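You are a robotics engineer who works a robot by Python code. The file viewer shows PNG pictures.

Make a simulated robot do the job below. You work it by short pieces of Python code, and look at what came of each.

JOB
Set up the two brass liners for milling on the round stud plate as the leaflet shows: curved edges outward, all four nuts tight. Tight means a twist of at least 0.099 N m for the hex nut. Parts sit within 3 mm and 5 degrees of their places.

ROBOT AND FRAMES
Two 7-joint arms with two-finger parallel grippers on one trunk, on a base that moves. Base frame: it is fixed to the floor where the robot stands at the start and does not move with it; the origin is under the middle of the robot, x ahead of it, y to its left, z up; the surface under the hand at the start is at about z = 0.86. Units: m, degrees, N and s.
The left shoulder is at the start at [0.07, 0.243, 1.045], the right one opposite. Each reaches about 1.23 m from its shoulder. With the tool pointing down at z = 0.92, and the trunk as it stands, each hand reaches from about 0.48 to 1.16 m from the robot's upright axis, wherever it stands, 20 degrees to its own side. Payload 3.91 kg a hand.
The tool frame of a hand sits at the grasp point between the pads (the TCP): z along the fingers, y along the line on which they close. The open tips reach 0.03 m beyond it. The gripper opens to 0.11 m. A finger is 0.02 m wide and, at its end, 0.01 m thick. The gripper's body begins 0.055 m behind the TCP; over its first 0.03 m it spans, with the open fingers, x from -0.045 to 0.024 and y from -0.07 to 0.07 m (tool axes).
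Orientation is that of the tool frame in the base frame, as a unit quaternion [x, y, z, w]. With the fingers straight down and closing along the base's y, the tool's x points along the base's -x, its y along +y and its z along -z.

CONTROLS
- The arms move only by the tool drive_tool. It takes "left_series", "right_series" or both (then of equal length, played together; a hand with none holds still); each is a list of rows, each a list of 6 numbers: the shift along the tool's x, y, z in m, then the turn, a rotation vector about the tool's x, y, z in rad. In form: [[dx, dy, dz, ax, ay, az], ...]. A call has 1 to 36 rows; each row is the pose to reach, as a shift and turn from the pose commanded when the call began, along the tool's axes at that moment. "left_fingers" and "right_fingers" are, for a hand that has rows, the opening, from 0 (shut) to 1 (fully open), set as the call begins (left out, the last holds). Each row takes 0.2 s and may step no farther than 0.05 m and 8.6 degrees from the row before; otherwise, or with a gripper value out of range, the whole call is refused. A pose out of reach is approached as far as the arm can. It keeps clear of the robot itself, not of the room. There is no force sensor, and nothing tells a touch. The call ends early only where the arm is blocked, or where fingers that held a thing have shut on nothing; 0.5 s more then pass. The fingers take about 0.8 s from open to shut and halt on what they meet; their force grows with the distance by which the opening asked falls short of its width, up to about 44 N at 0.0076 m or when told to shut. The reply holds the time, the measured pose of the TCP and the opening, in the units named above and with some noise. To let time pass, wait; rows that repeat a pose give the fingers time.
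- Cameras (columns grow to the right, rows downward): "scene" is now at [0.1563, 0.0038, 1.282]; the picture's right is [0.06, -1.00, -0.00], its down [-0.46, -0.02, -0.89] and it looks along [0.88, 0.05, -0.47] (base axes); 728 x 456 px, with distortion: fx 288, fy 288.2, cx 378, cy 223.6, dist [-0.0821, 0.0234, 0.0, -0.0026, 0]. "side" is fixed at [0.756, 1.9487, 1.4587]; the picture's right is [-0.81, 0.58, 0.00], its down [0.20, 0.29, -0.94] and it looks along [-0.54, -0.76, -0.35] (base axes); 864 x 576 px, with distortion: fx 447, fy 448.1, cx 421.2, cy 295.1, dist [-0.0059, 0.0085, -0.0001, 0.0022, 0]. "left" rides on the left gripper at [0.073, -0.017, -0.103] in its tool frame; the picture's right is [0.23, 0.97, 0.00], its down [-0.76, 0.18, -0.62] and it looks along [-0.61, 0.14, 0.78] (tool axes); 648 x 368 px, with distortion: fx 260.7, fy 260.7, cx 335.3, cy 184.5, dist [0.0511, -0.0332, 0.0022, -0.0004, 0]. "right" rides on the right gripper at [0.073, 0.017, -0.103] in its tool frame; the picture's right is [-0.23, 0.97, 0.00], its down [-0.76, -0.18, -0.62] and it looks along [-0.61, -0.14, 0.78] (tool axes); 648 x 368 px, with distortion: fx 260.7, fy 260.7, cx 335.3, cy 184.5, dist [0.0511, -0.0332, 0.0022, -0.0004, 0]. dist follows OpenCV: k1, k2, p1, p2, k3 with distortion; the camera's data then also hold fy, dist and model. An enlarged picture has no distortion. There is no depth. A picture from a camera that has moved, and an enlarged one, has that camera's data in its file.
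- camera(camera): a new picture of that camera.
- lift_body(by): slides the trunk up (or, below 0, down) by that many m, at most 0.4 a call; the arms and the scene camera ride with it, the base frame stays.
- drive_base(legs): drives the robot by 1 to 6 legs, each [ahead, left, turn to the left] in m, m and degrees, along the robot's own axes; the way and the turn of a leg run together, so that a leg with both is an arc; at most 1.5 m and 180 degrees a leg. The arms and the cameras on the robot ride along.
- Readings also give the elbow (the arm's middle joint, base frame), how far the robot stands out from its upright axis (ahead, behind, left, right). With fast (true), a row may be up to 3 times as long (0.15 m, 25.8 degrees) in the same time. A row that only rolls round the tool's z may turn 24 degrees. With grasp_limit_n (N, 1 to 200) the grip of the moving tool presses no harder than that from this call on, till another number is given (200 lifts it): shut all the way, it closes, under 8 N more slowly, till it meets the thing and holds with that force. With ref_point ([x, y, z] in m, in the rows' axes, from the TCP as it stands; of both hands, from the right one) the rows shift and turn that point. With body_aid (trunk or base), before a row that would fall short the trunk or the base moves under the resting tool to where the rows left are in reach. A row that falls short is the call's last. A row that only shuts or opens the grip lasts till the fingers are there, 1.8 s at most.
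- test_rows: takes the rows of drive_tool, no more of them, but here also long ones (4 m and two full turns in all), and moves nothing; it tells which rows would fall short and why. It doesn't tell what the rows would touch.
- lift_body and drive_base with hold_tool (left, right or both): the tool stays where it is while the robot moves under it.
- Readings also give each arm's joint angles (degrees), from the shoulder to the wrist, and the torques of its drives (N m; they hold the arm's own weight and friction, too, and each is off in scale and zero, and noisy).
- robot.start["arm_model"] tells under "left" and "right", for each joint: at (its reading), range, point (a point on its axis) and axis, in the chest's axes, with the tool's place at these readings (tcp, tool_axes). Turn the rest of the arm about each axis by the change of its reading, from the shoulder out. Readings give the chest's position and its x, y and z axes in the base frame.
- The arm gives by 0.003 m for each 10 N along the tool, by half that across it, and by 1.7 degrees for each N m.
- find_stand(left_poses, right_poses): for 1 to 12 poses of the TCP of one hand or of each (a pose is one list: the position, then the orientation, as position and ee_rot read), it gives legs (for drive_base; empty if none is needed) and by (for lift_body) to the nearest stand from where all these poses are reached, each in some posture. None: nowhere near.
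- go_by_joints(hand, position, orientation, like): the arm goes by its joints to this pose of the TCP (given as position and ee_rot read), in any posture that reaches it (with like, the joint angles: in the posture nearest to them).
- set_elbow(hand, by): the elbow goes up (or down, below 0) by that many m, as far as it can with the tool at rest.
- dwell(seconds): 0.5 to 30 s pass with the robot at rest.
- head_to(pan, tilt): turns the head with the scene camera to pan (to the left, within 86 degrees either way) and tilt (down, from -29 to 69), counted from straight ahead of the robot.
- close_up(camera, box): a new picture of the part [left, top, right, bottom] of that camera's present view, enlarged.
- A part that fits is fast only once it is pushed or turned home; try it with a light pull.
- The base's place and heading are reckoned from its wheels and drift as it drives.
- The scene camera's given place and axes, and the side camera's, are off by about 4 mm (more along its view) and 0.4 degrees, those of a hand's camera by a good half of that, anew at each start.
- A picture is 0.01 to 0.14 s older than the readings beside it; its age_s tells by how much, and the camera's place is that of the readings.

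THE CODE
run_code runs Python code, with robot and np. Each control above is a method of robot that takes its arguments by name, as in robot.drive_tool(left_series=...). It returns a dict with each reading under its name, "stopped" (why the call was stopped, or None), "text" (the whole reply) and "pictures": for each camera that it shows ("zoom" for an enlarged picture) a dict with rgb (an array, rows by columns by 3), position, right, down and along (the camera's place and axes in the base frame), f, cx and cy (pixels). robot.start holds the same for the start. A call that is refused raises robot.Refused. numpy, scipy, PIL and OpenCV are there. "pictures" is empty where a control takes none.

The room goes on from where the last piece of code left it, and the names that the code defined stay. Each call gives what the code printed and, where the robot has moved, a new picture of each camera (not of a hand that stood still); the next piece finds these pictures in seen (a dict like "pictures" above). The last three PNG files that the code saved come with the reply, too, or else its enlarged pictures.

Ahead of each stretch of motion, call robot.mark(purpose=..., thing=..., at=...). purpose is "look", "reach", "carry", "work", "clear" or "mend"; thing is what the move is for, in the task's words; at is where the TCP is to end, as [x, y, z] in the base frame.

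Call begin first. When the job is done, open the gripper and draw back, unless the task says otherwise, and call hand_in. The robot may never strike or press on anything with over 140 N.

Request:
begin()

```text
The code runs in /workdir/runs/start0.
time: 0.0
left_position: [0.8857, 0.2242, 1.1411]
left_ee_rot: [-0.001, 1.0, 0.001, 0.0]
left_width: 0.1099
left_joint angles: [97.9, 34.3, -69.4, 78.2, 91.1, -115.5, 45.2]
left_joint torques: [50.92, -3.02, 19.68, -0.84, 0.14, -0.62, -0.17]
left_elbow: [0.5323, 0.5155, 1.1218]
right_position: [0.8075, -0.3701, 1.1172]
right_ee_rot: [0.001, 1.0, 0.0, -0.001]
right_width: 0.1101
right_joint angles: [96.1, 50.9, -68.8, 90.9, -85.7, 115.4, -138.4]
right_joint torques: [43.87, -3.71, 17.88, -0.77, 0.07, 0.28, -0.34]
right_elbow: [0.4319, -0.6419, 1.0993]
trunk travel left (down, up): [-0.49, 0.45]
robot x, y, heading: [-0.004, -0.0011, 0.3]
stands out: [0.953, 0.27, 0.614, 0.736]
chest position: [0.0103, -0.0022, 1.0435]
chest axes: [[0.9999, 0.0, -0.0108], [0.0, 1.0, 0.0011], [0.0108, -0.0011, 0.9999]]
head pan, tilt: [3.2, 27.1]
at 0 s; pictures: scene, right, left, side
```

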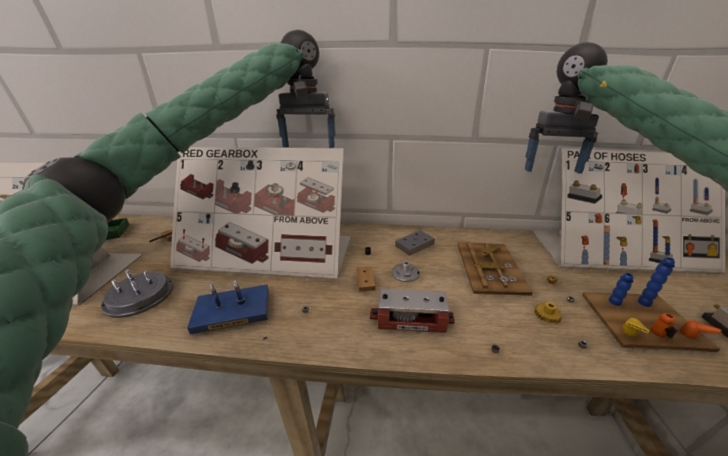

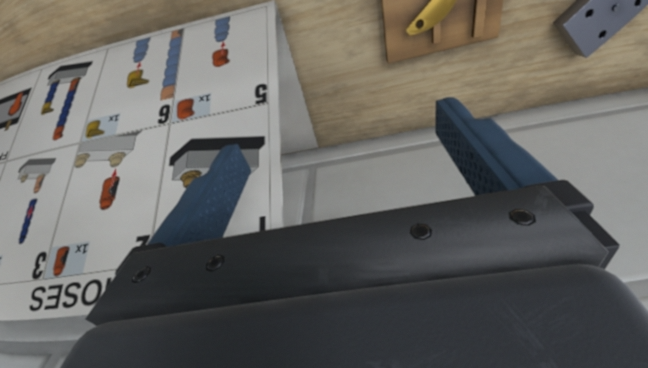

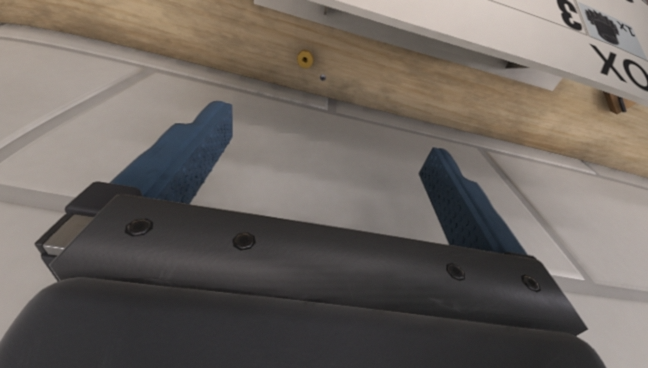

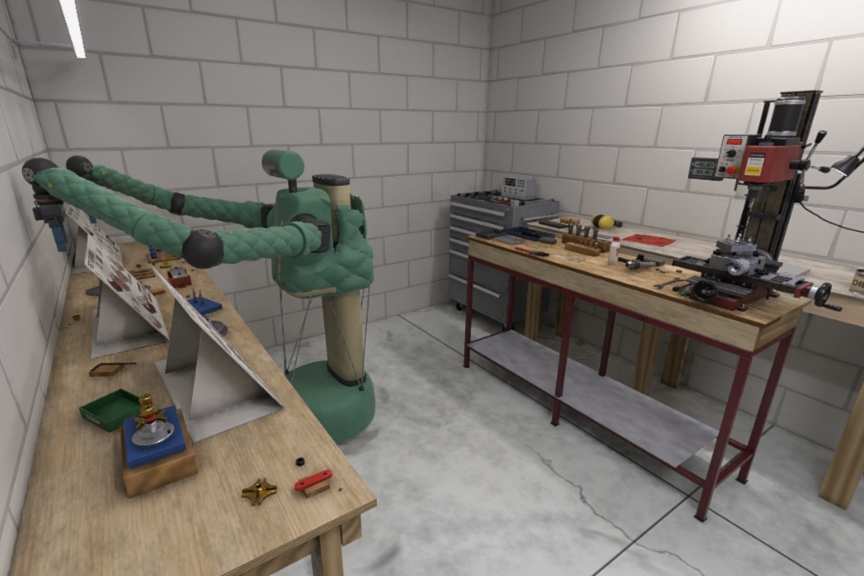

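```python
from PIL import Image
import cv2, json
print(robot.start.keys())
print(json.dumps(robot.start['arm_model'],default=lambda o:np.array(o).tolist()))
def save(p,name): Image.fromarray(p['rgb']).save(name)
r=robot.close_up(camera='scene',box=[60,230,300,350]); save(r['pictures']['zoom'],'a.png'); print(r['text'])
r=robot.close_up(camera='scene',box=[330,220,610,370]); save(r['pictures']['zoom'],'b.png')
r=robot.close_up(camera='side',box=[40,200,340,450]); save(r['pictures']['zoom'],'c.png')
print({k:(v if k!='rgb' else v.shape) for k,v in r['pictures']['zoom'].items()})
```

```text
dict_keys(['stopped', 'text', 'time', 'left_position', 'left_ee_rot', 'left_width', 'left_joint angles', 'left_joint torques', 'left_elbow', 'right_position', 'right_ee_rot', 'right_width', 'right_joint angles', 'right_joint torques', 'right_elbow', 'trunk travel left (down, up)', 'robot x, y, heading', 'stands out', 'chest position', 'chest axes', 'head pan, tilt', 'pictures', 'arm_model'])
{"left": {"at": [97.92, 34.32, -69.36, 78.15, 91.11, -115.49, 45.24], "range": [[-66.0, 170.0], [-23.0, 147.0], [-147.0, 147.0], [2.0, 144.0], [-164.0, 164.0], [-115.0, 115.0], [-172.0, 172.0]], "point": [[0.0587, 0.157, 0.0012], [0.0587, 0.2436, 0.0011], [0.1912, 0.3352, 0.0209], [0.5178, 0.52, 0.083], [0.644, 0.4441, 0.1551], [0.8569, 0.2268, 0.3057], [0.8581, 0.2268, 0.2508]], "axis": [[0.0, -1.0, 0.0011], [-0.1486, 0.0011, 0.9889], [-0.8167, -0.564, -0.1221], [0.3356, -0.2921, -0.8956], [-0.6271, 0.6401, -0.4438], [-0.7093, -0.7048, -0.0143], [-0.0207, 0.0006, 0.9998]], "slides": [false, false, false, false, false, false, false], "tcp": [0.8609, 0.2267, 0.1158], "tool_axes": [[-0.9998, -0.0009, -0.0207], [-0.0009, 1.0, -0.0006], [0.0207, -0.0006, -0.9998]]}, "right": {"at": [96.14, 50.91, -68.83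, 90.93, -85.7, 115.42, -138.36], "range": [[-66.0, 170.0], [-23.0, 147.0], [-147.0, 147.0], [2.0, 144.0], [-164.0, 164.0], [-115.0, 115.0], [-172.0, 172.0]], "point": [[0.0587, -0.1547, 0.0016], [0.0587, -0.2414, 0.0017], [0.1603, -0.3673, 0.0139], [0.4224, -0.6392, 0.0587], [0.5524, -0.5717, 0.1324], [0.7785, -0.3677, 0.2825], [0.7796, -0.3678, 0.2275]], "axis": [[0.0, -1.0, 0.0011], [0.1178, -0.0011, -0.993], [0.6261, -0.7761, 0.0751], [-0.3883, -0.2268, 0.8932], [0.666, 0.6009, 0.442], [-0.6643, 0.7473, -0.0151], [0.0207, -0.0018, -0.9998]], "slides": [false, false, false, false, false, false, false], "tcp": [0.7824, -0.368, 0.0925], "tool_axes": [[-0.9998, 0.0, -0.0207], [0.0001, 1.0, -0.0018], [0.0207, -0.0018, -0.9998]]}}
2.79 times; it has an f, cx and cy of its own
{'position': array([0.756 , 1.9487, 1.4587]), 'right': array([-0.8147,  0.5799,  0.    ]), 'down': array([ 0.2031,  0.2852, -0.9367]), 'along': array([-0.5432, -0.7631, -0.3501]), 'f': 1029.1, 'cx': 966.7, 'cy': 219.0, 'age_s': 0.111, 'rgb': (576, 864, 3)}
at 0 s; pictures: a.png, b.png, c.png
```

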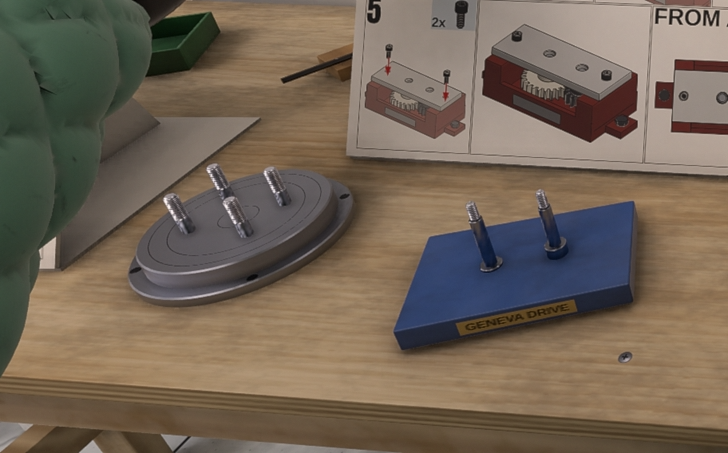

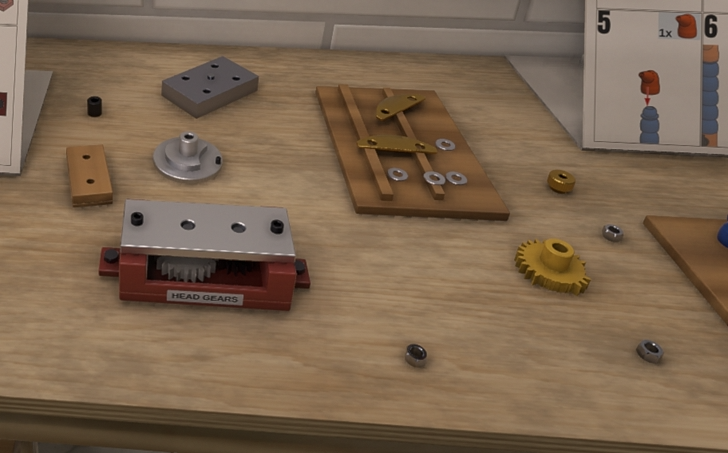

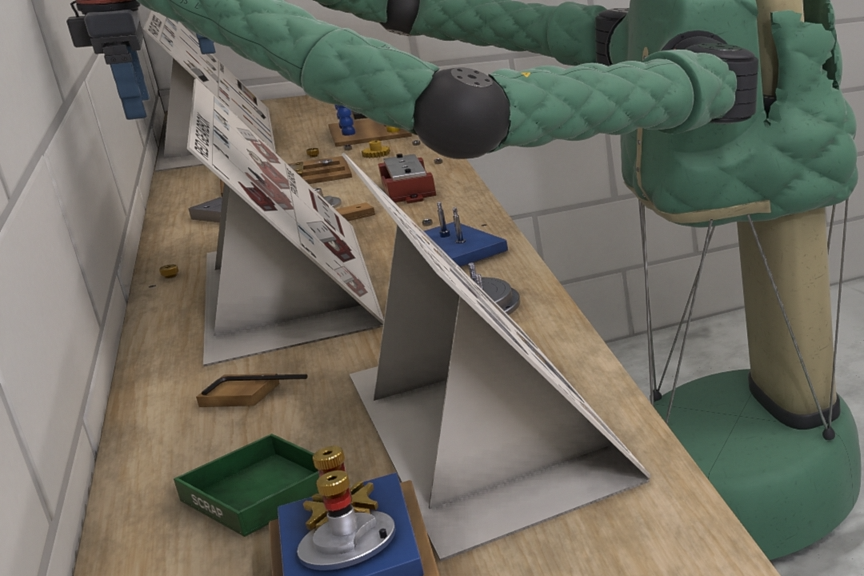

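```python
def cu(cam,box,name):
    r=robot.close_up(camera=cam,box=box); p=r['pictures']['zoom']; save(p,name); return p
pA=cu('scene',[440,230,560,305],'a.png')
pB=cu('scene',[0,140,200,320],'b.png')
pC=cu('scene',[528,230,728,370],'c.png')
print({k:(v if k!='rgb' else v.shape) for k,v in robot.start['pictures']['scene'].items()})
```

```text
{'position': array([0.1563, 0.0038, 1.282 ]), 'right': array([ 0.0554, -0.9985, -0.0017]), 'down': array([-0.4648, -0.0243, -0.8851]), 'along': array([ 0.8837,  0.0498, -0.4654]), 'f': 288.0, 'cx': 378.0, 'cy': 223.6, 'fy': 288.2, 'dist': array([-0.0821,  0.0234,  0.    , -0.0026,  0.    ]), 'model': 'radial', 'age_s': 0.12, 'rgb': (456, 728, 3)}
at 0 s; pictures: a.png, b.png, c.png
```

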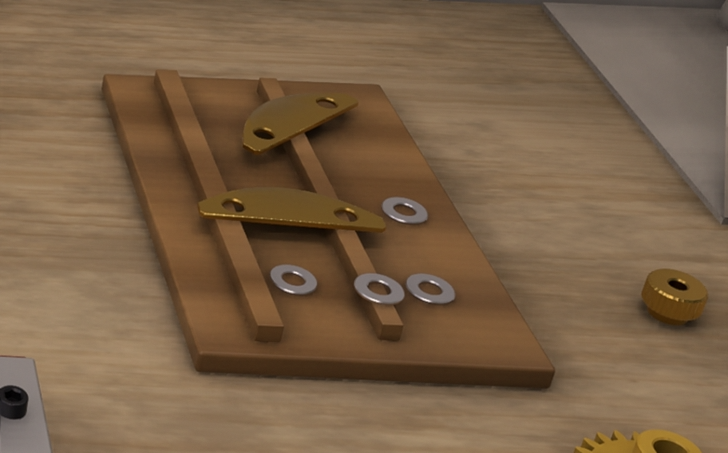

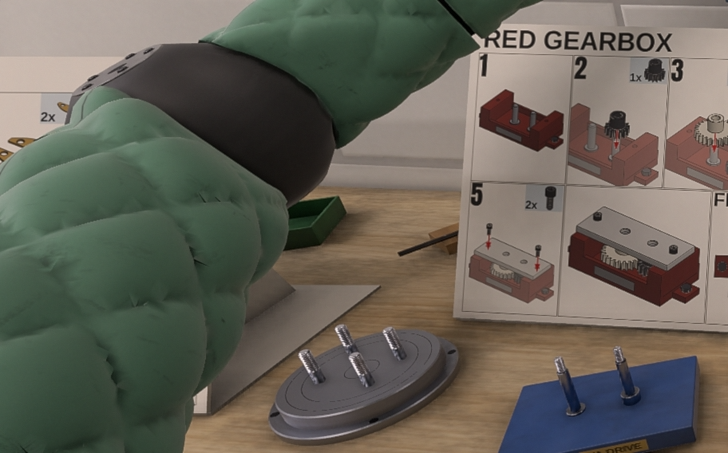

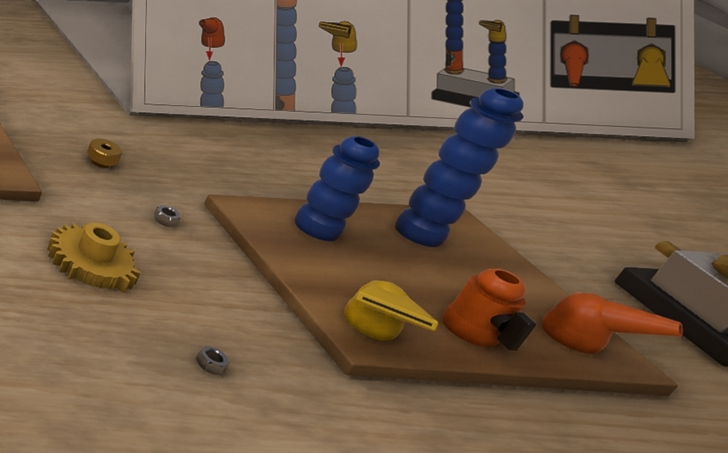

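```python
from scipy.spatial.transform import Rotation as Rot, Slerp
def Kof(p): return np.array([[p['f'],0,p['cx']],[0,p.get('fy',p['f']),p['cy']],[0,0,1.]])
def Rc(p): return np.array([p['right'],p['down'],p['along']]).T
def ray(p,u,v):
    d=p.get('dist')
    if d is not None:
        x=cv2.undistortPointsIter(np.array([[[u,v]]],float),Kof(p),np.array(d,float),None,None,(cv2.TERM_CRITERIA_COUNT|cv2.TERM_CRITERIA_EPS,100,1e-9))[0,0]
    else: x=[(u-p['cx'])/p['f'],(v-p['cy'])/p.get('fy',p['f'])]
    r=Rc(p)@np.array([x[0],x[1],1.]); return r/np.linalg.norm(r)
def onz(p,u,v,z):
    r=ray(p,u,v); o=np.array(p['position']); return o+r*(z-o[2])/r[2]
def proj(p,P):
    P=np.atleast_2d(P).astype(float); c=(P-np.array(p['position']))@Rc(p)
    d=p.get('dist'); d=np.zeros(5) if d is None else np.array(d,float)
    return cv2.projectPoints(c,np.zeros(3),np.zeros(3),Kof(p),d)[0][:,0]
def tri(obs):
    A=np.zeros((3,3));b=np.zeros(3)
    for p,u,v in obs:
        r=ray(p,u,v);M=np.eye(3)-np.outer(r,r);A+=M;b+=M@np.array(p['position'])
    X=np.linalg.solve(A,b)
    return X,[np.round(proj(p,X)[0]-[u,v],1) for p,u,v in obs]
np.set_printoptions(precision=4,suppress=True,linewidth=150)
S0=robot.start['pictures']['scene']; D0=robot.start['pictures']['side']
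for n,(u,v) in dict(plate=(137,297),l1=(488,265),l2=(490,250),n1=(305,310),n2=(495,349),n3=(583,345),n4=(570,300),edge1=(100,345),edge2=(400,372),edge3=(700,386),wall=(400,225),lfA=(172,268),lfB=(337,277),lfR=(561,267),blue=(230,315),gear=(412,320)).items():
    print(n,onz(S0,u,v,0.86))
for n,(u,v) in dict(lf3a=(283,407),lf3b=(194,441),lf3c=(154,363),corner=(376,503),plate=(218,331),lf2=(168,341),lf2b=(91,357)).items():
    print(n,onz(D0,u,v,0.86))
pA=cu('scene',[275,290,335,330],'a.png')
pB=cu('scene',[480,285,600,360],'b.png')
pC=cu('side',[60,380,380,576],'c.png')
```

```text
plate [0.5844 0.557  0.86  ]
l1 [ 0.75   -0.2384  0.86  ]
l2 [ 0.8199 -0.2633  0.86  ]
n1 [0.5756 0.1753 0.86  ]
n2 [ 0.4978 -0.1821  0.86  ]
n3 [ 0.5088 -0.3462  0.86  ]
n4 [ 0.627  -0.3838  0.86  ]
edge1 [0.4596 0.5244 0.86  ]
edge2 [ 0.4478 -0.0151  0.86  ]
edge3 [ 0.4354 -0.4905  0.86  ]
wall [ 0.9518 -0.0202  0.86  ]
lfA [0.6919 0.5508 0.86  ]
lfB [0.6852 0.1297 0.86  ]
lfR [ 0.7477 -0.4243  0.86  ]
blue [0.5507 0.3219 0.86  ]
gear [ 0.5608 -0.0392  0.86  ]
lf3a [0.5105 1.056  0.86  ]
lf3b [0.7006 1.0672 0.86  ]
lf3c [0.7283 0.6505 0.86  ]
corner [0.477 1.423 0.86 ]
plate [0.5378 0.5345 0.86  ]
lf2 [0.6774 0.522  0.86  ]
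lf2b [0.8685 0.5091 0.86  ]
at 0 s; pictures: a.png, b.png, c.png
```

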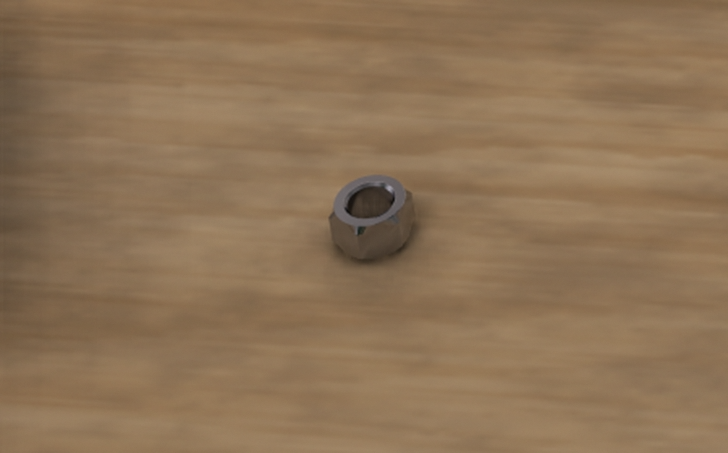

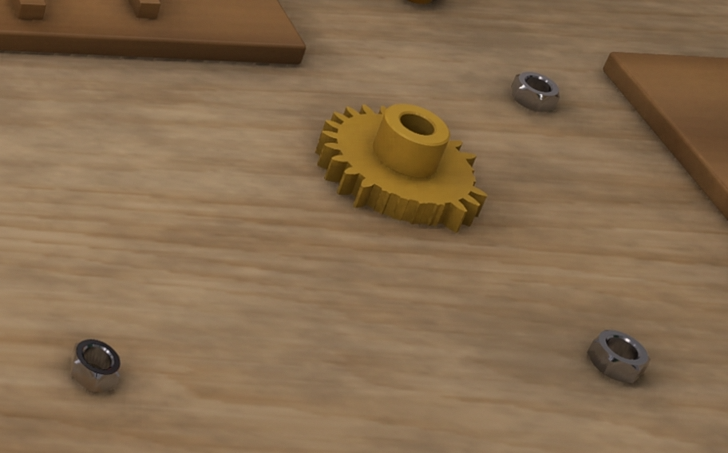

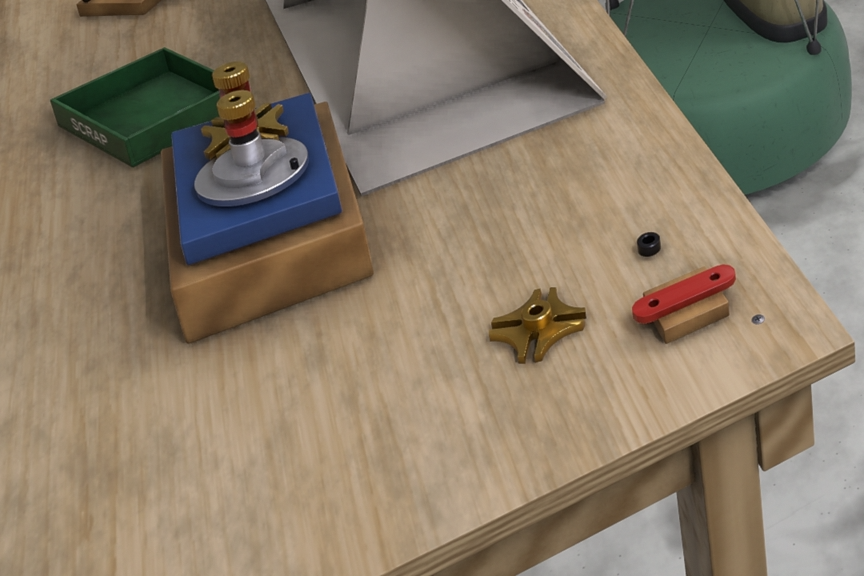

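```python
robot.mark(purpose='look',thing='leaflet',at=[0.886,0.224,1.141])
r=robot.set_elbow(hand='left',by=0.3); print(r['text'])
r=robot.head_to(pan=52,tilt=22); print(r['text'])
```

```text
time: 2.6
left_position: [0.8848, 0.2232, 1.1406]
left_ee_rot: [-0.001, 1.0, 0.001, 0.0]
left_width: 0.1099
left_joint angles: [140.6, 21.5, -146.5, 78.1, 142.9, -77.0, 26.0]
left_joint torques: [42.98, -7.22, 13.69, -14.52, -0.06, -0.63, -0.14]
left_elbow: [0.4142, 0.4209, 1.4177]
right_position: [0.807, -0.3709, 1.1176]
right_ee_rot: [0.001, 1.0, 0.001, -0.001]
right_width: 0.1101
right_joint angles: [96.1, 50.8, -68.9, 90.8, -85.7, 115.4, -138.4]
right_joint torques: [44.51, -4.67, 17.67, -0.91, 0.0, 0.31, -0.24]
right_elbow: [0.4365, -0.6387, 1.0994]
trunk travel left (down, up): [-0.49, 0.45]
robot x, y, heading: [-0.004, -0.0011, 0.3]
stands out: [0.944, 0.27, 0.514, 0.736]
chest position: [0.0103, -0.003, 1.0435]
chest axes: [[1.0, 0.0002, -0.0098], [-0.0002, 1.0, 0.0024], [0.0098, -0.0024, 0.9999]]
head pan, tilt: [3.2, 27.1]
time: 4.2
left_position: [0.8855, 0.2253, 1.14]
left_ee_rot: [0.0, 1.0, 0.001, 0.0]
left_width: 0.1099
left_joint angles: [140.5, 21.5, -146.4, 78.0, 142.7, -77.1, 26.1]
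left_joint torques: [44.73, -9.0, 14.6, -13.93, 0.15, -0.7, 0.06]
left_elbow: [0.4175, 0.4206, 1.4173]
right_position: [0.8068, -0.3708, 1.1179]
right_ee_rot: [0.001, 1.0, 0.001, -0.001]
right_width: 0.1101
right_joint angles: [96.1, 50.8, -68.8, 90.8, -85.7, 115.4, -138.4]
right_joint torques: [43.97, -4.22, 17.87, -0.84, 0.09, 0.29, -0.27]
right_elbow: [0.4365, -0.6387, 1.0994]
trunk travel left (down, up): [-0.49, 0.45]
robot x, y, heading: [-0.004, -0.0011, 0.3]
stands out: [0.945, 0.27, 0.516, 0.736]
chest position: [0.0114, -0.0017, 1.0447]
chest axes: [[0.9999, 0.0, -0.0102], [0.0, 1.0, 0.0016], [0.0102, -0.0016, 0.9999]]
head pan, tilt: [52.0, 22.0]
at 4 s; pictures: scene, side
```

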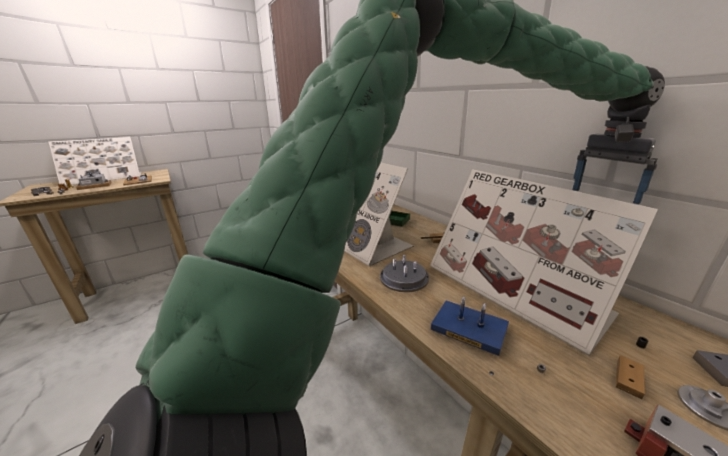

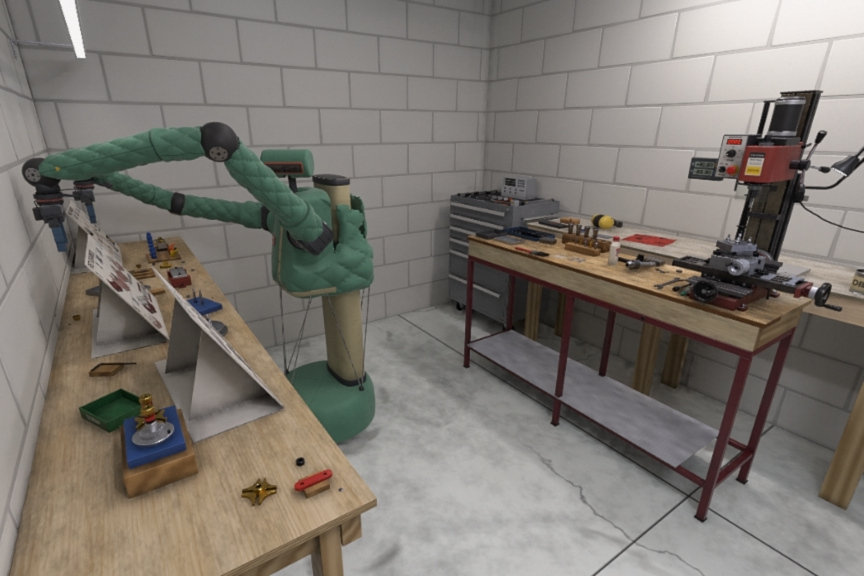

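```python
S1=seen['scene']
print({k:(v if k!='rgb' else v.shape) for k,v in S1.items()})
pA=cu('scene',[310,160,470,268],'a.png')
P1=cu('scene',[365,248,445,298],'b.png')
pC=cu('scene',[20,125,180,215],'c.png')
```

```text
{'position': array([0.121 , 0.0721, 1.2911]), 'right': array([ 0.7884, -0.6151, -0.0091]), 'down': array([-0.2398, -0.2938, -0.9253]), 'along': array([ 0.5665,  0.7317, -0.3791]), 'f': 288.0, 'cx': 378.0, 'cy': 223.6, 'fy': 288.2, 'dist': array([-0.0821,  0.0234,  0.    , -0.0026,  0.    ]), 'model': 'radial', 'age_s': 0.135, 'rgb': (456, 728, 3)}
at 4 s; pictures: a.png, b.png, c.png
```

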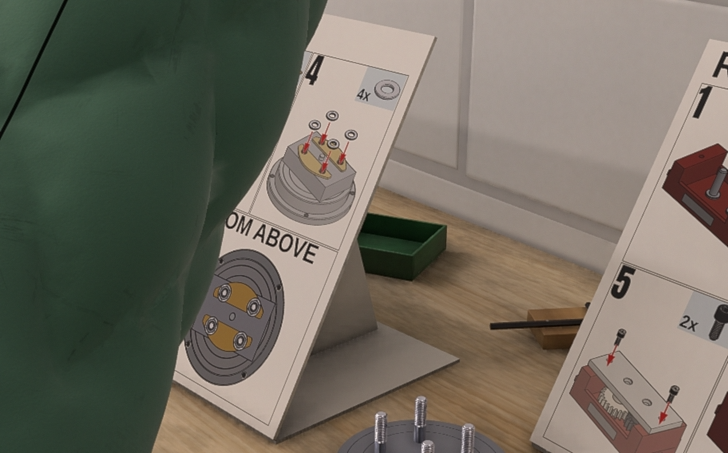

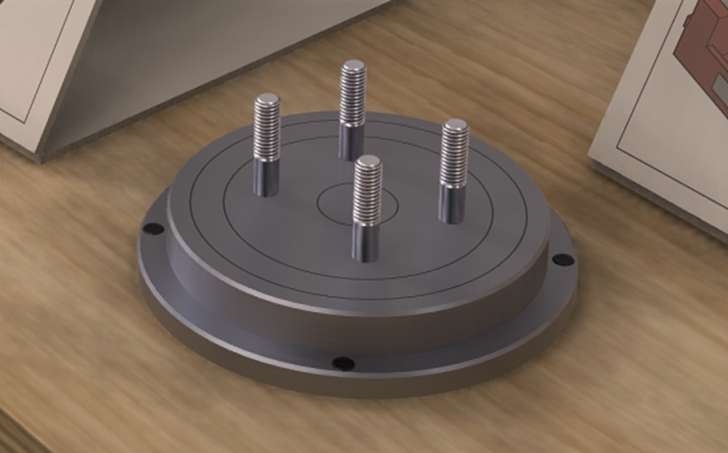

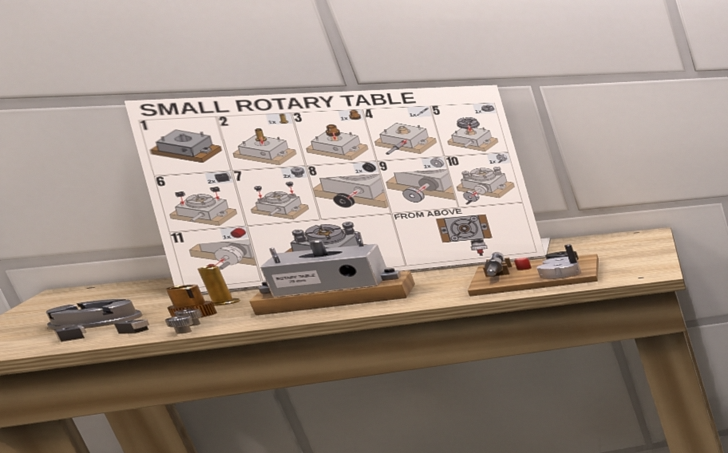

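```python
G1=cu('scene',[520,55,728,215],'a.png')
G2=cu('side',[0,145,165,255],'b.png')
D1=cu('side',[140,255,320,375],'c.png')
```

```text
at 4 s; pictures: a.png, b.png, c.png
```

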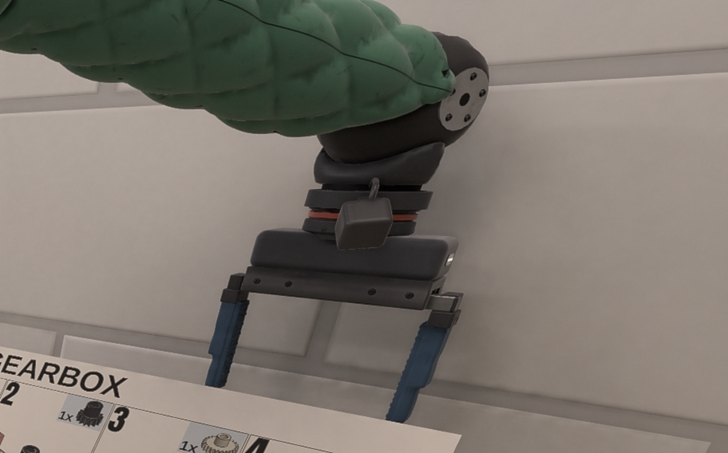

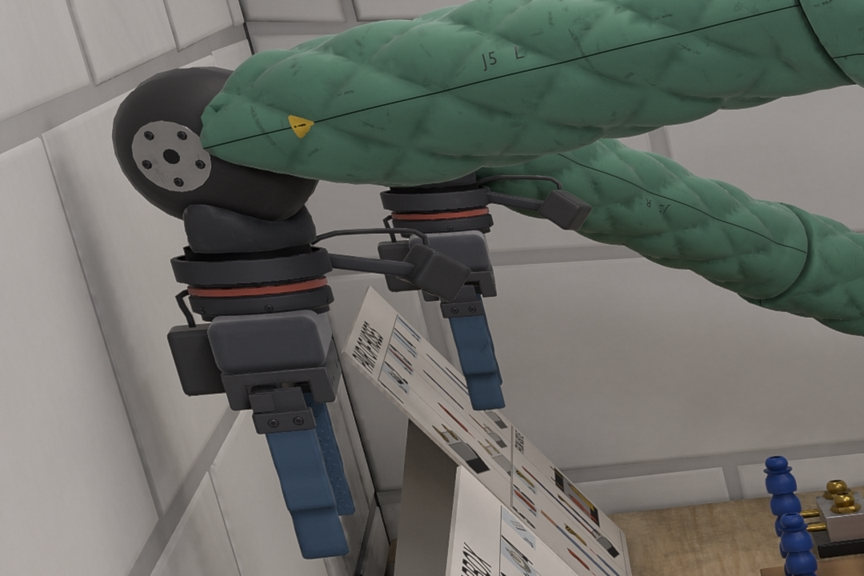

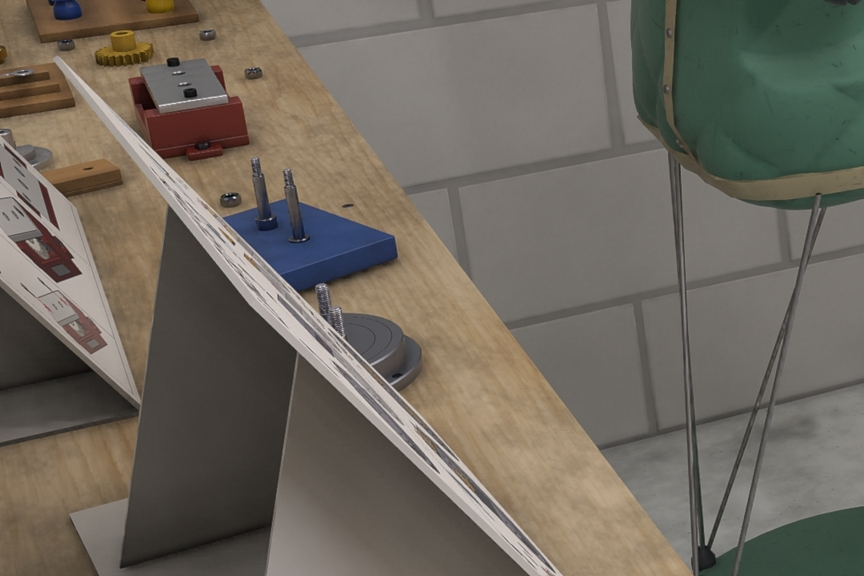

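```python
L1=cu('scene',[330,205,410,255],'a.png')
L2=cu('scene',[345,166,425,216],'b.png')
B1=cu('scene',[660,340,728,390],'c.png')
```

```text
at 4 s; pictures: a.png, b.png, c.png
```

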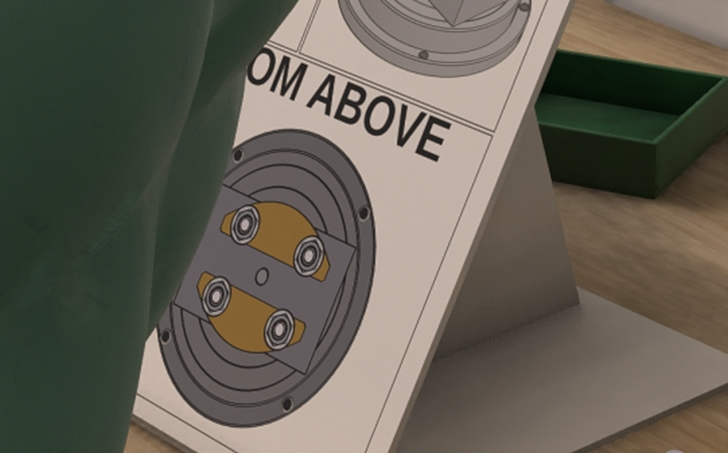

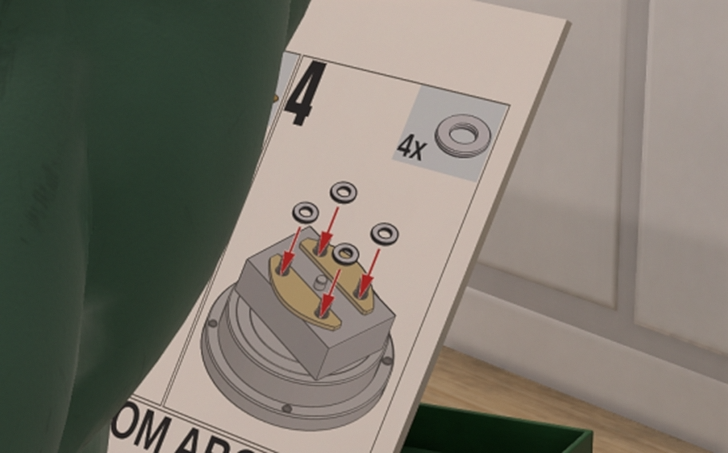

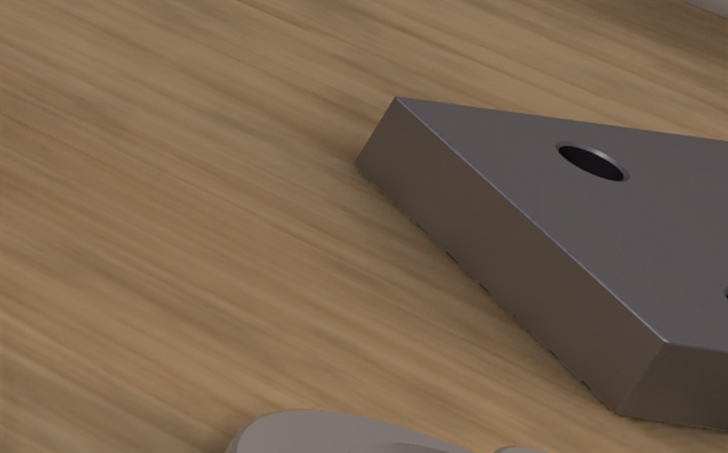

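```python
print('studA',tri([(P1,369,160),(D1,322,287)]))
print('studB',tri([(P1,267,98),(D1,336,311)]))
print('n1',tri([(S1,541,368),(D1,231,199),(S0,305,309)]))
print('screw',tri([(S1,491,374),(D1,348,206),(S0,264.5,338)]))
print('leaf top right',tri([(L2,571,20),(D1,57,58)]))
for n,(u,v) in dict(A=(369,160),B=(267,98),C=(353,65),D=(456,124)).items(): print(n,onz(P1,u,v,0.915))
for n,(u,v) in dict(A=(365,255),B=(265,190),C=(351,155),D=(451,217)).items(): print(n,onz(P1,u,v,0.882))
print('leaf bottom right',onz(P1,42,160,0.86),'gearbox bl',onz(P1,592,165,0.86))
print('gearbox top left',tri([(S1,472,169),(G2,458,467)]))
print('block',[onz(B1,u,v,0.86) for u,v in [(355,163),(617,413)]],[onz(B1,u,v,0.875) for u,v in [(397,98),(664,342)]])
print('block S0',[onz(S0,u,v,0.875) for u,v in [(395,241),(409,249),(435,237.5),(421,230)]])
print('hoses top left',tri([(S0,563,147),(G2,370,288)]))
print('gearbox top right',tri([(S0,344,148),(S1,657,208)]), onz(S0,344,148,1.115))
```

```text
studA (array([0.5599, 0.5264, 0.9181]), [array([-0.9,  0.6]), array([-0.5, -0.2])])
studB (array([0.561 , 0.5715, 0.9176]), [array([-1.7,  1.1]), array([-1. , -0.3])])
n1 (array([0.5636, 0.1728, 0.871 ]), [array([ 1.8, -0.6]), array([-0.5,  0.2]), array([-1.2,  1.3])])
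screw (array([0.4905, 0.2268, 0.866 ]), [array([ 1.6, -1.3]), array([-1.2, -0.1]), array([-1.2,  2.4])])
leaf top right (array([0.6848, 0.6594, 1.1278]), [array([-0.3,  0.3]), array([-0.2, -0.1])])
A [0.564  0.5303 0.915 ]
B [0.5649 0.5753 0.915 ]
C [0.5986 0.5743 0.915 ]
D [0.5976 0.5293 0.915 ]
A [0.5655 0.5322 0.882 ]
B [0.5664 0.5773 0.882 ]
C [0.6006 0.5761 0.882 ]
D [0.5993 0.5313 0.882 ]
leaf bottom right [0.5461 0.6639 0.86  ] gearbox bl [0.6827 0.5499 0.86  ]
gearbox top left (array([0.7923, 0.5087, 1.1675]), [array([  5.3, -11.9]), array([42. , 59.4])])
block [array([ 0.8168, -0.002 ,  0.86  ]), array([ 0.773 , -0.0389,  0.86  ])] [array([ 0.8231, -0.003 ,  0.875 ]), array([ 0.7791, -0.0398,  0.875 ])]
block S0 [array([ 0.8299, -0.0046,  0.875 ]), array([ 0.7915, -0.0412,  0.875 ]), array([ 0.8542, -0.1162,  0.875 ]), array([ 0.8956, -0.0803,  0.875 ])]
hoses top left (array([ 0.8546, -0.4048,  1.1584]), [array([  2.9, -10. ]), array([13.1, 29.4])])
gearbox top right (array([0.8805, 0.1305, 1.1119]), [array([-0. ,  0.9]), array([ 0.5, -1.1])]) [0.8772 0.1297 1.115 ]
at 4 s; pictures: none, as the robot has not moved
```

```python
for i in range(4):
    r=robot.camera(camera='left'); p=r['pictures']['left']; print(list(r.keys()),p['position'],p['right'],p['down'],p['along'])
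print(r['text'])
AM=robot.start['arm_model']
def fk(hand,q,chest_p=(0.0105,-0.002,1.044),chest_ax=((0.9999,0,-0.0102),(0,1,0.0016),(0.0102,-0.0016,0.9999))):
    m=AM[hand]; R=np.eye(3); t=np.zeros(3); pts=[]
    for i in range(7):
        a=np.array(m['axis'][i]); a=a/np.linalg.norm(a); c=np.array(m['point'][i])
        pts.append(R@c+t)
        Ri=Rot.from_rotvec(a*np.radians(q[i]-m['at'][i])).as_matrix()
        t=R@(c-Ri@c)+t; R=R@Ri
    C=np.array(chest_ax).T; cp=np.array(chest_p)
    return C@(R@np.array(m['tcp'])+t)+cp, C@R@np.array(m['tool_axes']).T, [C@x+cp for x in pts]
print(fk('left',[140.5, 21.5, -146.4, 78.0, 142.7, -77.1, 26.1]))
print(fk('right',[96.1, 50.8, -68.8, 90.8, -85.7, 115.4, -138.4]))
```

```text
['stopped', 'text', 'taken', 'pictures'] [0.8135 0.2074 1.2444] [-0.2289  0.9735  0.0047] [0.7634 0.1764 0.6213] [ 0.604   0.1459 -0.7835]
['stopped', 'text', 'taken', 'pictures'] [0.8135 0.2074 1.2444] [-0.2289  0.9735  0.0047] [0.7634 0.1764 0.6213] [ 0.604   0.1459 -0.7835]
['stopped', 'text', 'taken', 'pictures'] [0.8135 0.2074 1.2444] [-0.2289  0.9735  0.0047] [0.7634 0.1764 0.6213] [ 0.604   0.1459 -0.7835]
['stopped', 'text', 'taken', 'pictures'] [0.8135 0.2074 1.2444] [-0.2289  0.9735  0.0047] [0.7634 0.1764 0.6213] [ 0.604   0.1459 -0.7835]
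taken
(array([0.8733, 0.2249, 1.151 ]), array([[-0.9999, -0.0013,  0.0098],
       [-0.0012,  1.    ,  0.0018],
       [-0.0098,  0.0018, -0.9999]]), [array([0.0692, 0.155 , 1.0449]), array([0.0692, 0.2416, 1.0449]), array([0.1652, 0.3011, 1.1615]), array([0.4176, 0.4206, 1.4196]), array([0.5734, 0.3696, 1.4141]), array([0.8714, 0.2245, 1.3409]), array([0.872 , 0.2247, 1.286 ])])
(array([ 0.7947, -0.3695,  1.1277]), array([[-0.9999, -0.0005,  0.01  ],
       [-0.0006,  1.    ,  0.001 ],
       [-0.01  ,  0.001 , -0.9999]]), [array([ 0.0692, -0.1567,  1.0448]), array([ 0.0692, -0.2434,  1.0447]), array([ 0.1712, -0.3691,  1.0556]), array([ 0.4342, -0.6406,  1.0972]), array([ 0.565 , -0.5733,  1.1696]), array([ 0.7928, -0.3697,  1.3178]), array([ 0.7933, -0.3696,  1.2628])])
at 4 s; pictures: none, as the robot has not moved
```

```python
R0=np.diag([-1.,1,-1])
def Ryaw(y): return Rot.from_euler('z',y,degrees=True).as_matrix()@R0
def yaw_of(R): return np.degrees(np.arctan2(-R[1,0],-R[0,0]))
cmd={'left':dict(p=np.array([0.8855,0.2243,1.1408]),yaw=0.,T=np.eye(3)),'right':dict(p=np.array([0.8072,-0.3705,1.1175]),yaw=0.,T=np.eye(3))}
def Rof(c): return c['T']@Ryaw(c['yaw'])
LOG=[]
def smooth_path(pts,blend=0.04):
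    """pts: rows of [x,y,z,yaw]; corners rounded by quadratic Beziers"""
    pts=np.array(pts,float); W=np.array([1,1,1,0.0])
    out=[pts[0]]
    for i in range(1,len(pts)-1):
        a,b,c=pts[i-1],pts[i],pts[i+1]
        la=np.linalg.norm((b-a)*W); lc=np.linalg.norm((c-b)*W)
        bl=blend[i-1] if np.ndim(blend) else blend
        fa=min(bl/max(la,1e-9),0.5); fc=min(bl/max(lc,1e-9),0.5)
        s=b+(a-b)*fa; e=b+(c-b)*fc
        out+=list(np.linspace(out[-1],s,60)[1:])
        out+=[(1-t)**2*s+2*t*(1-t)*b+t*t*e for t in np.linspace(0,1,40)[1:]]
    out+=list(np.linspace(out[-1],pts[-1],60)[1:])
    return np.array(out)
def timed(path,step=0.04,astep=8.0,ramp=3,nmin=1):
    d=np.diff(path,axis=0)
    c=np.maximum(np.linalg.norm(d[:,:3],axis=1)/step,np.abs(d[:,3])/astep)+1e-12
    s=np.r_[0,np.cumsum(c)]; n=nmin
    while True:
        k=np.arange(n); w=np.minimum(1,np.minimum(k+1,n-k)/(ramp+0.0)) if ramp else np.ones(n)
        if w.sum()>=s[-1]-1e-6: break
        n+=1
    ss=np.cumsum(w)/w.sum()*s[-1]
    return np.array([np.interp(ss,s,path[:,j]) for j in range(4)]).T
def torows(hand,poses,c=None):
    c=c or cmd[hand]; R=Rof(c)
    return [list(map(float,np.r_[R.T@(q[:3]-c['p']),0,0,-np.radians(q[3]-c['yaw'])])) for q in poses]
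def plan(hand,wps,blend=0.04,**k):
    c=cmd[hand]; return timed(smooth_path([np.r_[c['p'],c['yaw']]]+[list(w) for w in wps],blend),**k)
def report(hand,r):
    R=Rot.from_quat(r[hand+'_ee_rot']).as_matrix()
    print('t',r['time'],'stop',r['stopped'],'| pos',np.array(r[hand+'_position']),'err mm',np.round((np.array(r[hand+'_position'])-cmd[hand]['p'])*1e3,1),'yaw %.1f (%.1f)'%(yaw_of(R),cmd[hand]['yaw']),'z',R[:,2],'w',r[hand+'_width'])
    print('   q',r[hand+'_joint angles'],'tq',r[hand+'_joint torques'],'elb',r[hand+'_elbow'],'chest',r['chest position'])
def play(hand,poses,fingers=None,quiet=False,**kw):
    global last
    for i in range(0,len(poses),36):
        ch=poses[i:i+36]; a={hand+'_series':torows(hand,ch)}
        if fingers is not None and i==0: a[hand+'_fingers']=float(fingers)
        r=robot.drive_tool(**a,**kw); last=r
        cmd[hand]['p']=np.array(ch[-1][:3],float); cmd[hand]['yaw']=float(ch[-1][3])
        LOG.append((hand,cmd[hand]['p'].copy(),cmd[hand]['yaw'],{k:v for k,v in r.items() if k!='pictures'},{c:{k:v for k,v in p.items() if k!='rgb'} for c,p in r['pictures'].items()}))
        if r['stopped']:
            print('STOPPED',r['text']); break
    if not quiet: report(hand,r)
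    return r
def test(hand,poses,c=None):
    poses=np.array(poses,float)
    if len(poses)>36: poses=poses[np.round(np.linspace(0,len(poses)-1,36)).astype(int)]
    r=robot.test_rows(**{hand+'_series':torows(hand,poses,c)}); print(r['text']); return r
for h in ['left','right']:
    p=robot.start['pictures'][h]; print(h,p['position'],Rc(p).T)
ps=plan('left',[[0.885,0.18,1.175,3],[0.87,-0.01,1.165,22],[0.836,-0.061,0.985,40]],blend=0.07)
print(len(ps)); print(ps); r=test('left',ps); print(r.keys())
```

```text
left [0.8133 0.2074 1.2446] [[-0.229   0.9734  0.0036]
 [ 0.7628  0.1771  0.6219]
 [ 0.6048  0.1452 -0.783 ]]
right [ 0.7329 -0.3531  1.2209] [[ 0.2269  0.9739  0.0019]
 [ 0.7624 -0.1789  0.6219]
 [ 0.606  -0.1397 -0.7831]]
13
[[ 0.8854  0.2143  1.1485  0.6768]
 [ 0.885   0.1937  1.1629  2.1356]
 [ 0.883   0.1569  1.1711  5.4153]
 [ 0.8802  0.1192  1.1717  9.0876]
 [ 0.8772  0.0814  1.1698 12.8558]
 [ 0.8741  0.0438  1.1669 16.6848]
 [ 0.8694  0.0089  1.1538 21.0012]
 [ 0.8631 -0.0167  1.127  25.41  ]
 [ 0.8563 -0.0305  1.0926 29.243 ]
 [ 0.8495 -0.0407  1.0567 32.8287]
 [ 0.8428 -0.0508  1.0209 36.4143]
 [ 0.8383 -0.0576  0.997  38.8048]
 [ 0.836  -0.061   0.985  40.    ]]
every row is in reach
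dict_keys(['stopped', 'text', 'every row is in reach', 'pictures'])
at 4 s; pictures: scene, side
```

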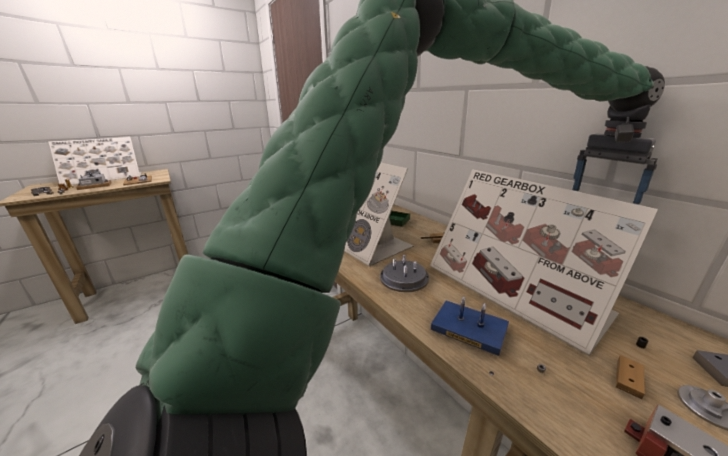

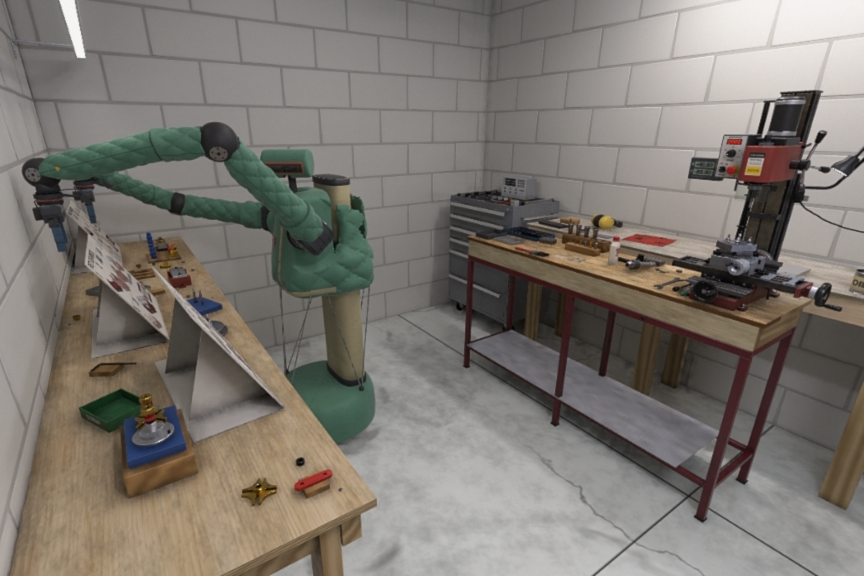

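```python
ps=plan('left',[[0.882,0.18,1.18,3],[0.86,-0.01,1.17,22],[0.836,-0.061,0.985,40]],blend=0.07)
robot.mark(purpose='reach',thing='grey block',at=[0.836,-0.061,0.897])
r=play('left',ps)
print(r['pictures'].keys()); H1=r['pictures'].get('left'); print(H1['position'])
```

```text
t 7.9 stop None | pos [ 0.8342 -0.0598  0.985 ] err mm [-1.8  1.2  0. ] yaw 40.2 (40.0) z [ 0.0024  0.0051 -1.    ] w 0.1099
   q [122.7, 12.4, -122.9, 84.1, 125.6, -72.2, 96.7] tq [48.75, 1.35, 17.04, -10.51, 0.02, -0.64, -0.15] elb [0.5329, 0.3288, 1.3171] chest [0.0113, -0.0027, 1.0436]
dict_keys([])
Traceback (most recent call last):
  File "code11", line 5, in <module>
    print(r['pictures'].keys()); H1=r['pictures'].get('left'); print(H1['position'])
                                                                     ~~^^^^^^^^^^^^
TypeError: 'NoneType' object is not subscriptable
at 8 s; pictures: scene, left, side
```

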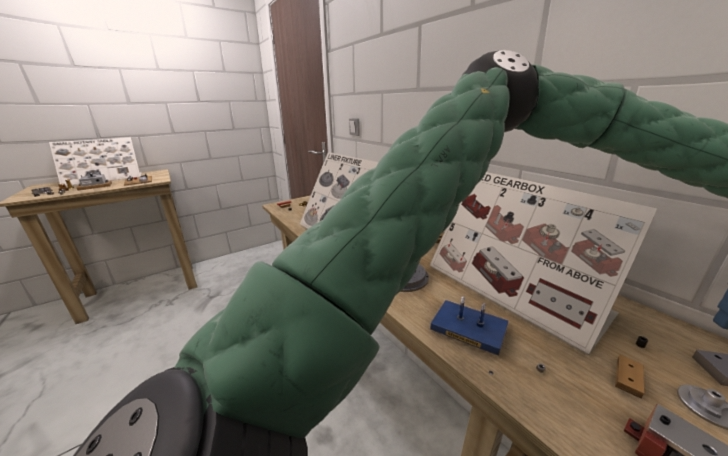

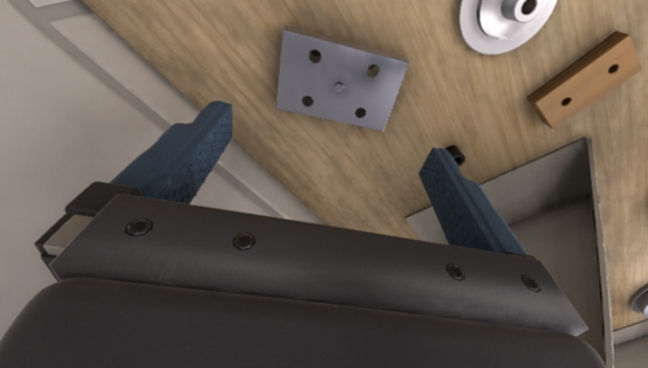

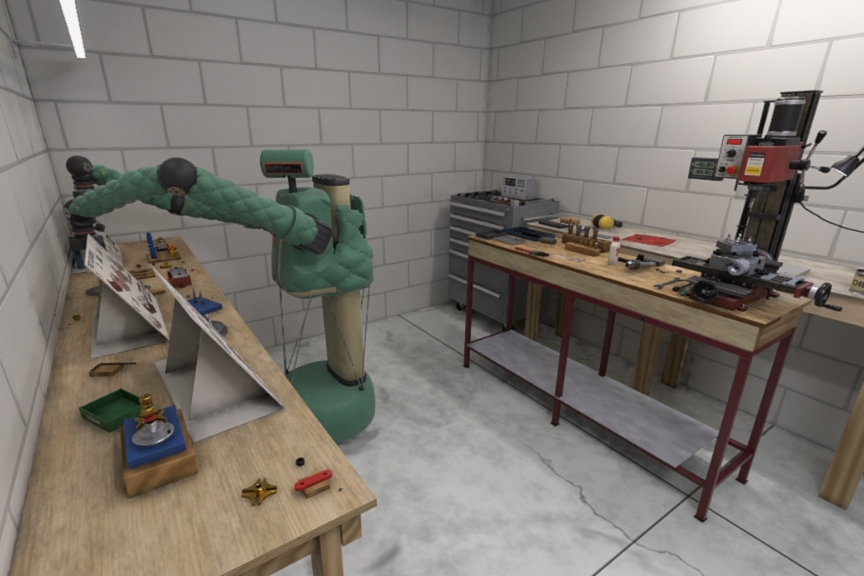

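```python
H1=seen['left']; print(H1['position'],Rc(H1).T)
L3=cu('scene',[275,150,400,232],'a.png')
Z1=cu('left',[245,22,445,136],'b.png'); print(Z1['position'])
F1=cu('left',[160,60,500,253],'c.png')
```

```text
[ 0.7916 -0.12    1.0898] [[-0.802   0.5973  0.0047]
 [ 0.4677  0.6232  0.6268]
 [ 0.3715  0.5049 -0.7791]]
[ 0.7916 -0.12    1.0898]
at 8 s; pictures: a.png, b.png, c.png
```

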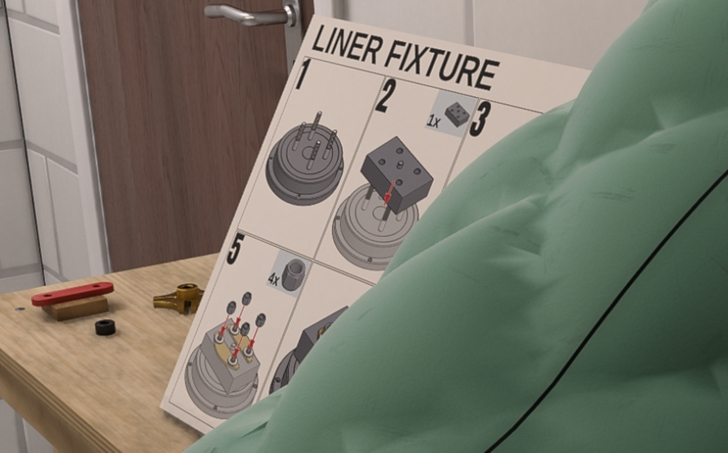

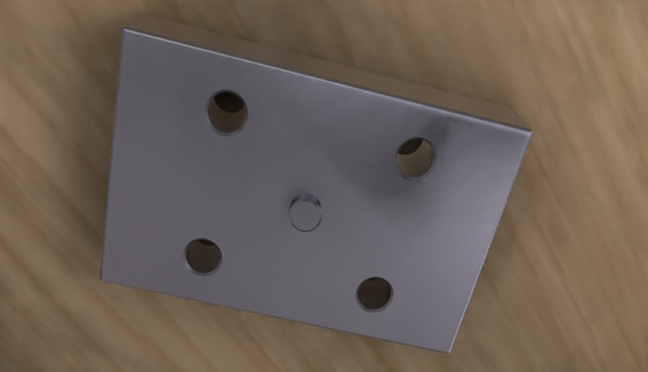

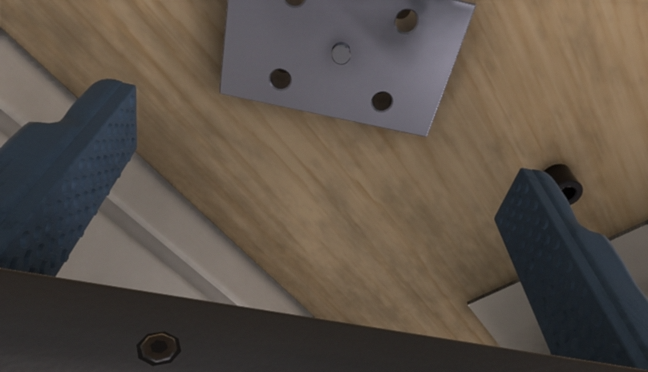

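```python
L4=cu('scene',[290,188,350,228],'x.png')
# rectify on the leaflet plane
def rect_leaf(p,name,y0=1.08,y1=0.64,s=2400):
    o=np.array([0.6848,0,1.1278]); b=np.array([0.543,0,0.863]); d=(b-o); L=np.linalg.norm(d); d/=L
    W=int((y0-y1)*s); Hh=int(L*s)
    uu,vv=np.meshgrid(np.arange(W),np.arange(Hh))
    P=o+vv.reshape(-1,1)/s*d; P[:,1]=y0-uu.ravel()/s
    m=proj(p,P).reshape(Hh,W,2).astype(np.float32)
    im=cv2.remap(p['rgb'],m[...,0],m[...,1],cv2.INTER_CUBIC); Image.fromarray(im).save(name); return im
im=rect_leaf(L4,'x.png',1.12,0.85,4500); Image.fromarray(im[600:]).save('a.png')
import os; os.remove('x.png')
for z in (0.876,0.879,0.882):
    C=np.array([onz(Z1,u,v,z) for u,v in [(124,29),(532,131),(451,352),(102,279)]])
    Hs=np.array([onz(Z1,u,v,z) for u,v in [(227.5,112),(415,157.5),(374.5,293.5),(203,256.5)]])
    print(z,'ctr',C.mean(0),Hs.mean(0),'sides',np.linalg.norm(C-np.roll(C,-1,0),axis=1),'holes',np.linalg.norm(Hs-np.roll(Hs,-1,0),axis=1))
    d=C[1]-C[0]+C[2]-C[3]; print(np.degrees(np.arctan2(d[1],d[0])))
FL=cu('left',[165,85,273,146],'b.png'); FR=cu('left',[385,132,493,193],'c.png')
```

```text
0.876 ctr [ 0.8304 -0.0606  0.876 ] [ 0.8305 -0.0608  0.876 ] sides [0.0955 0.0584 0.0959 0.0583] holes [0.0455 0.035  0.0457 0.0351]
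130.59857178655685
0.879 ctr [ 0.8299 -0.0614  0.879 ] [ 0.83   -0.0616  0.879 ] sides [0.0941 0.0576 0.0946 0.0575] holes [0.0448 0.0345 0.0451 0.0346]
130.59857178655687
0.882 ctr [ 0.8293 -0.0623  0.882 ] [ 0.8294 -0.0624  0.882 ] sides [0.0928 0.0568 0.0932 0.0567] holes [0.0442 0.034  0.0445 0.0341]
130.59857178655687
at 8 s; pictures: a.png, b.png, c.png
```

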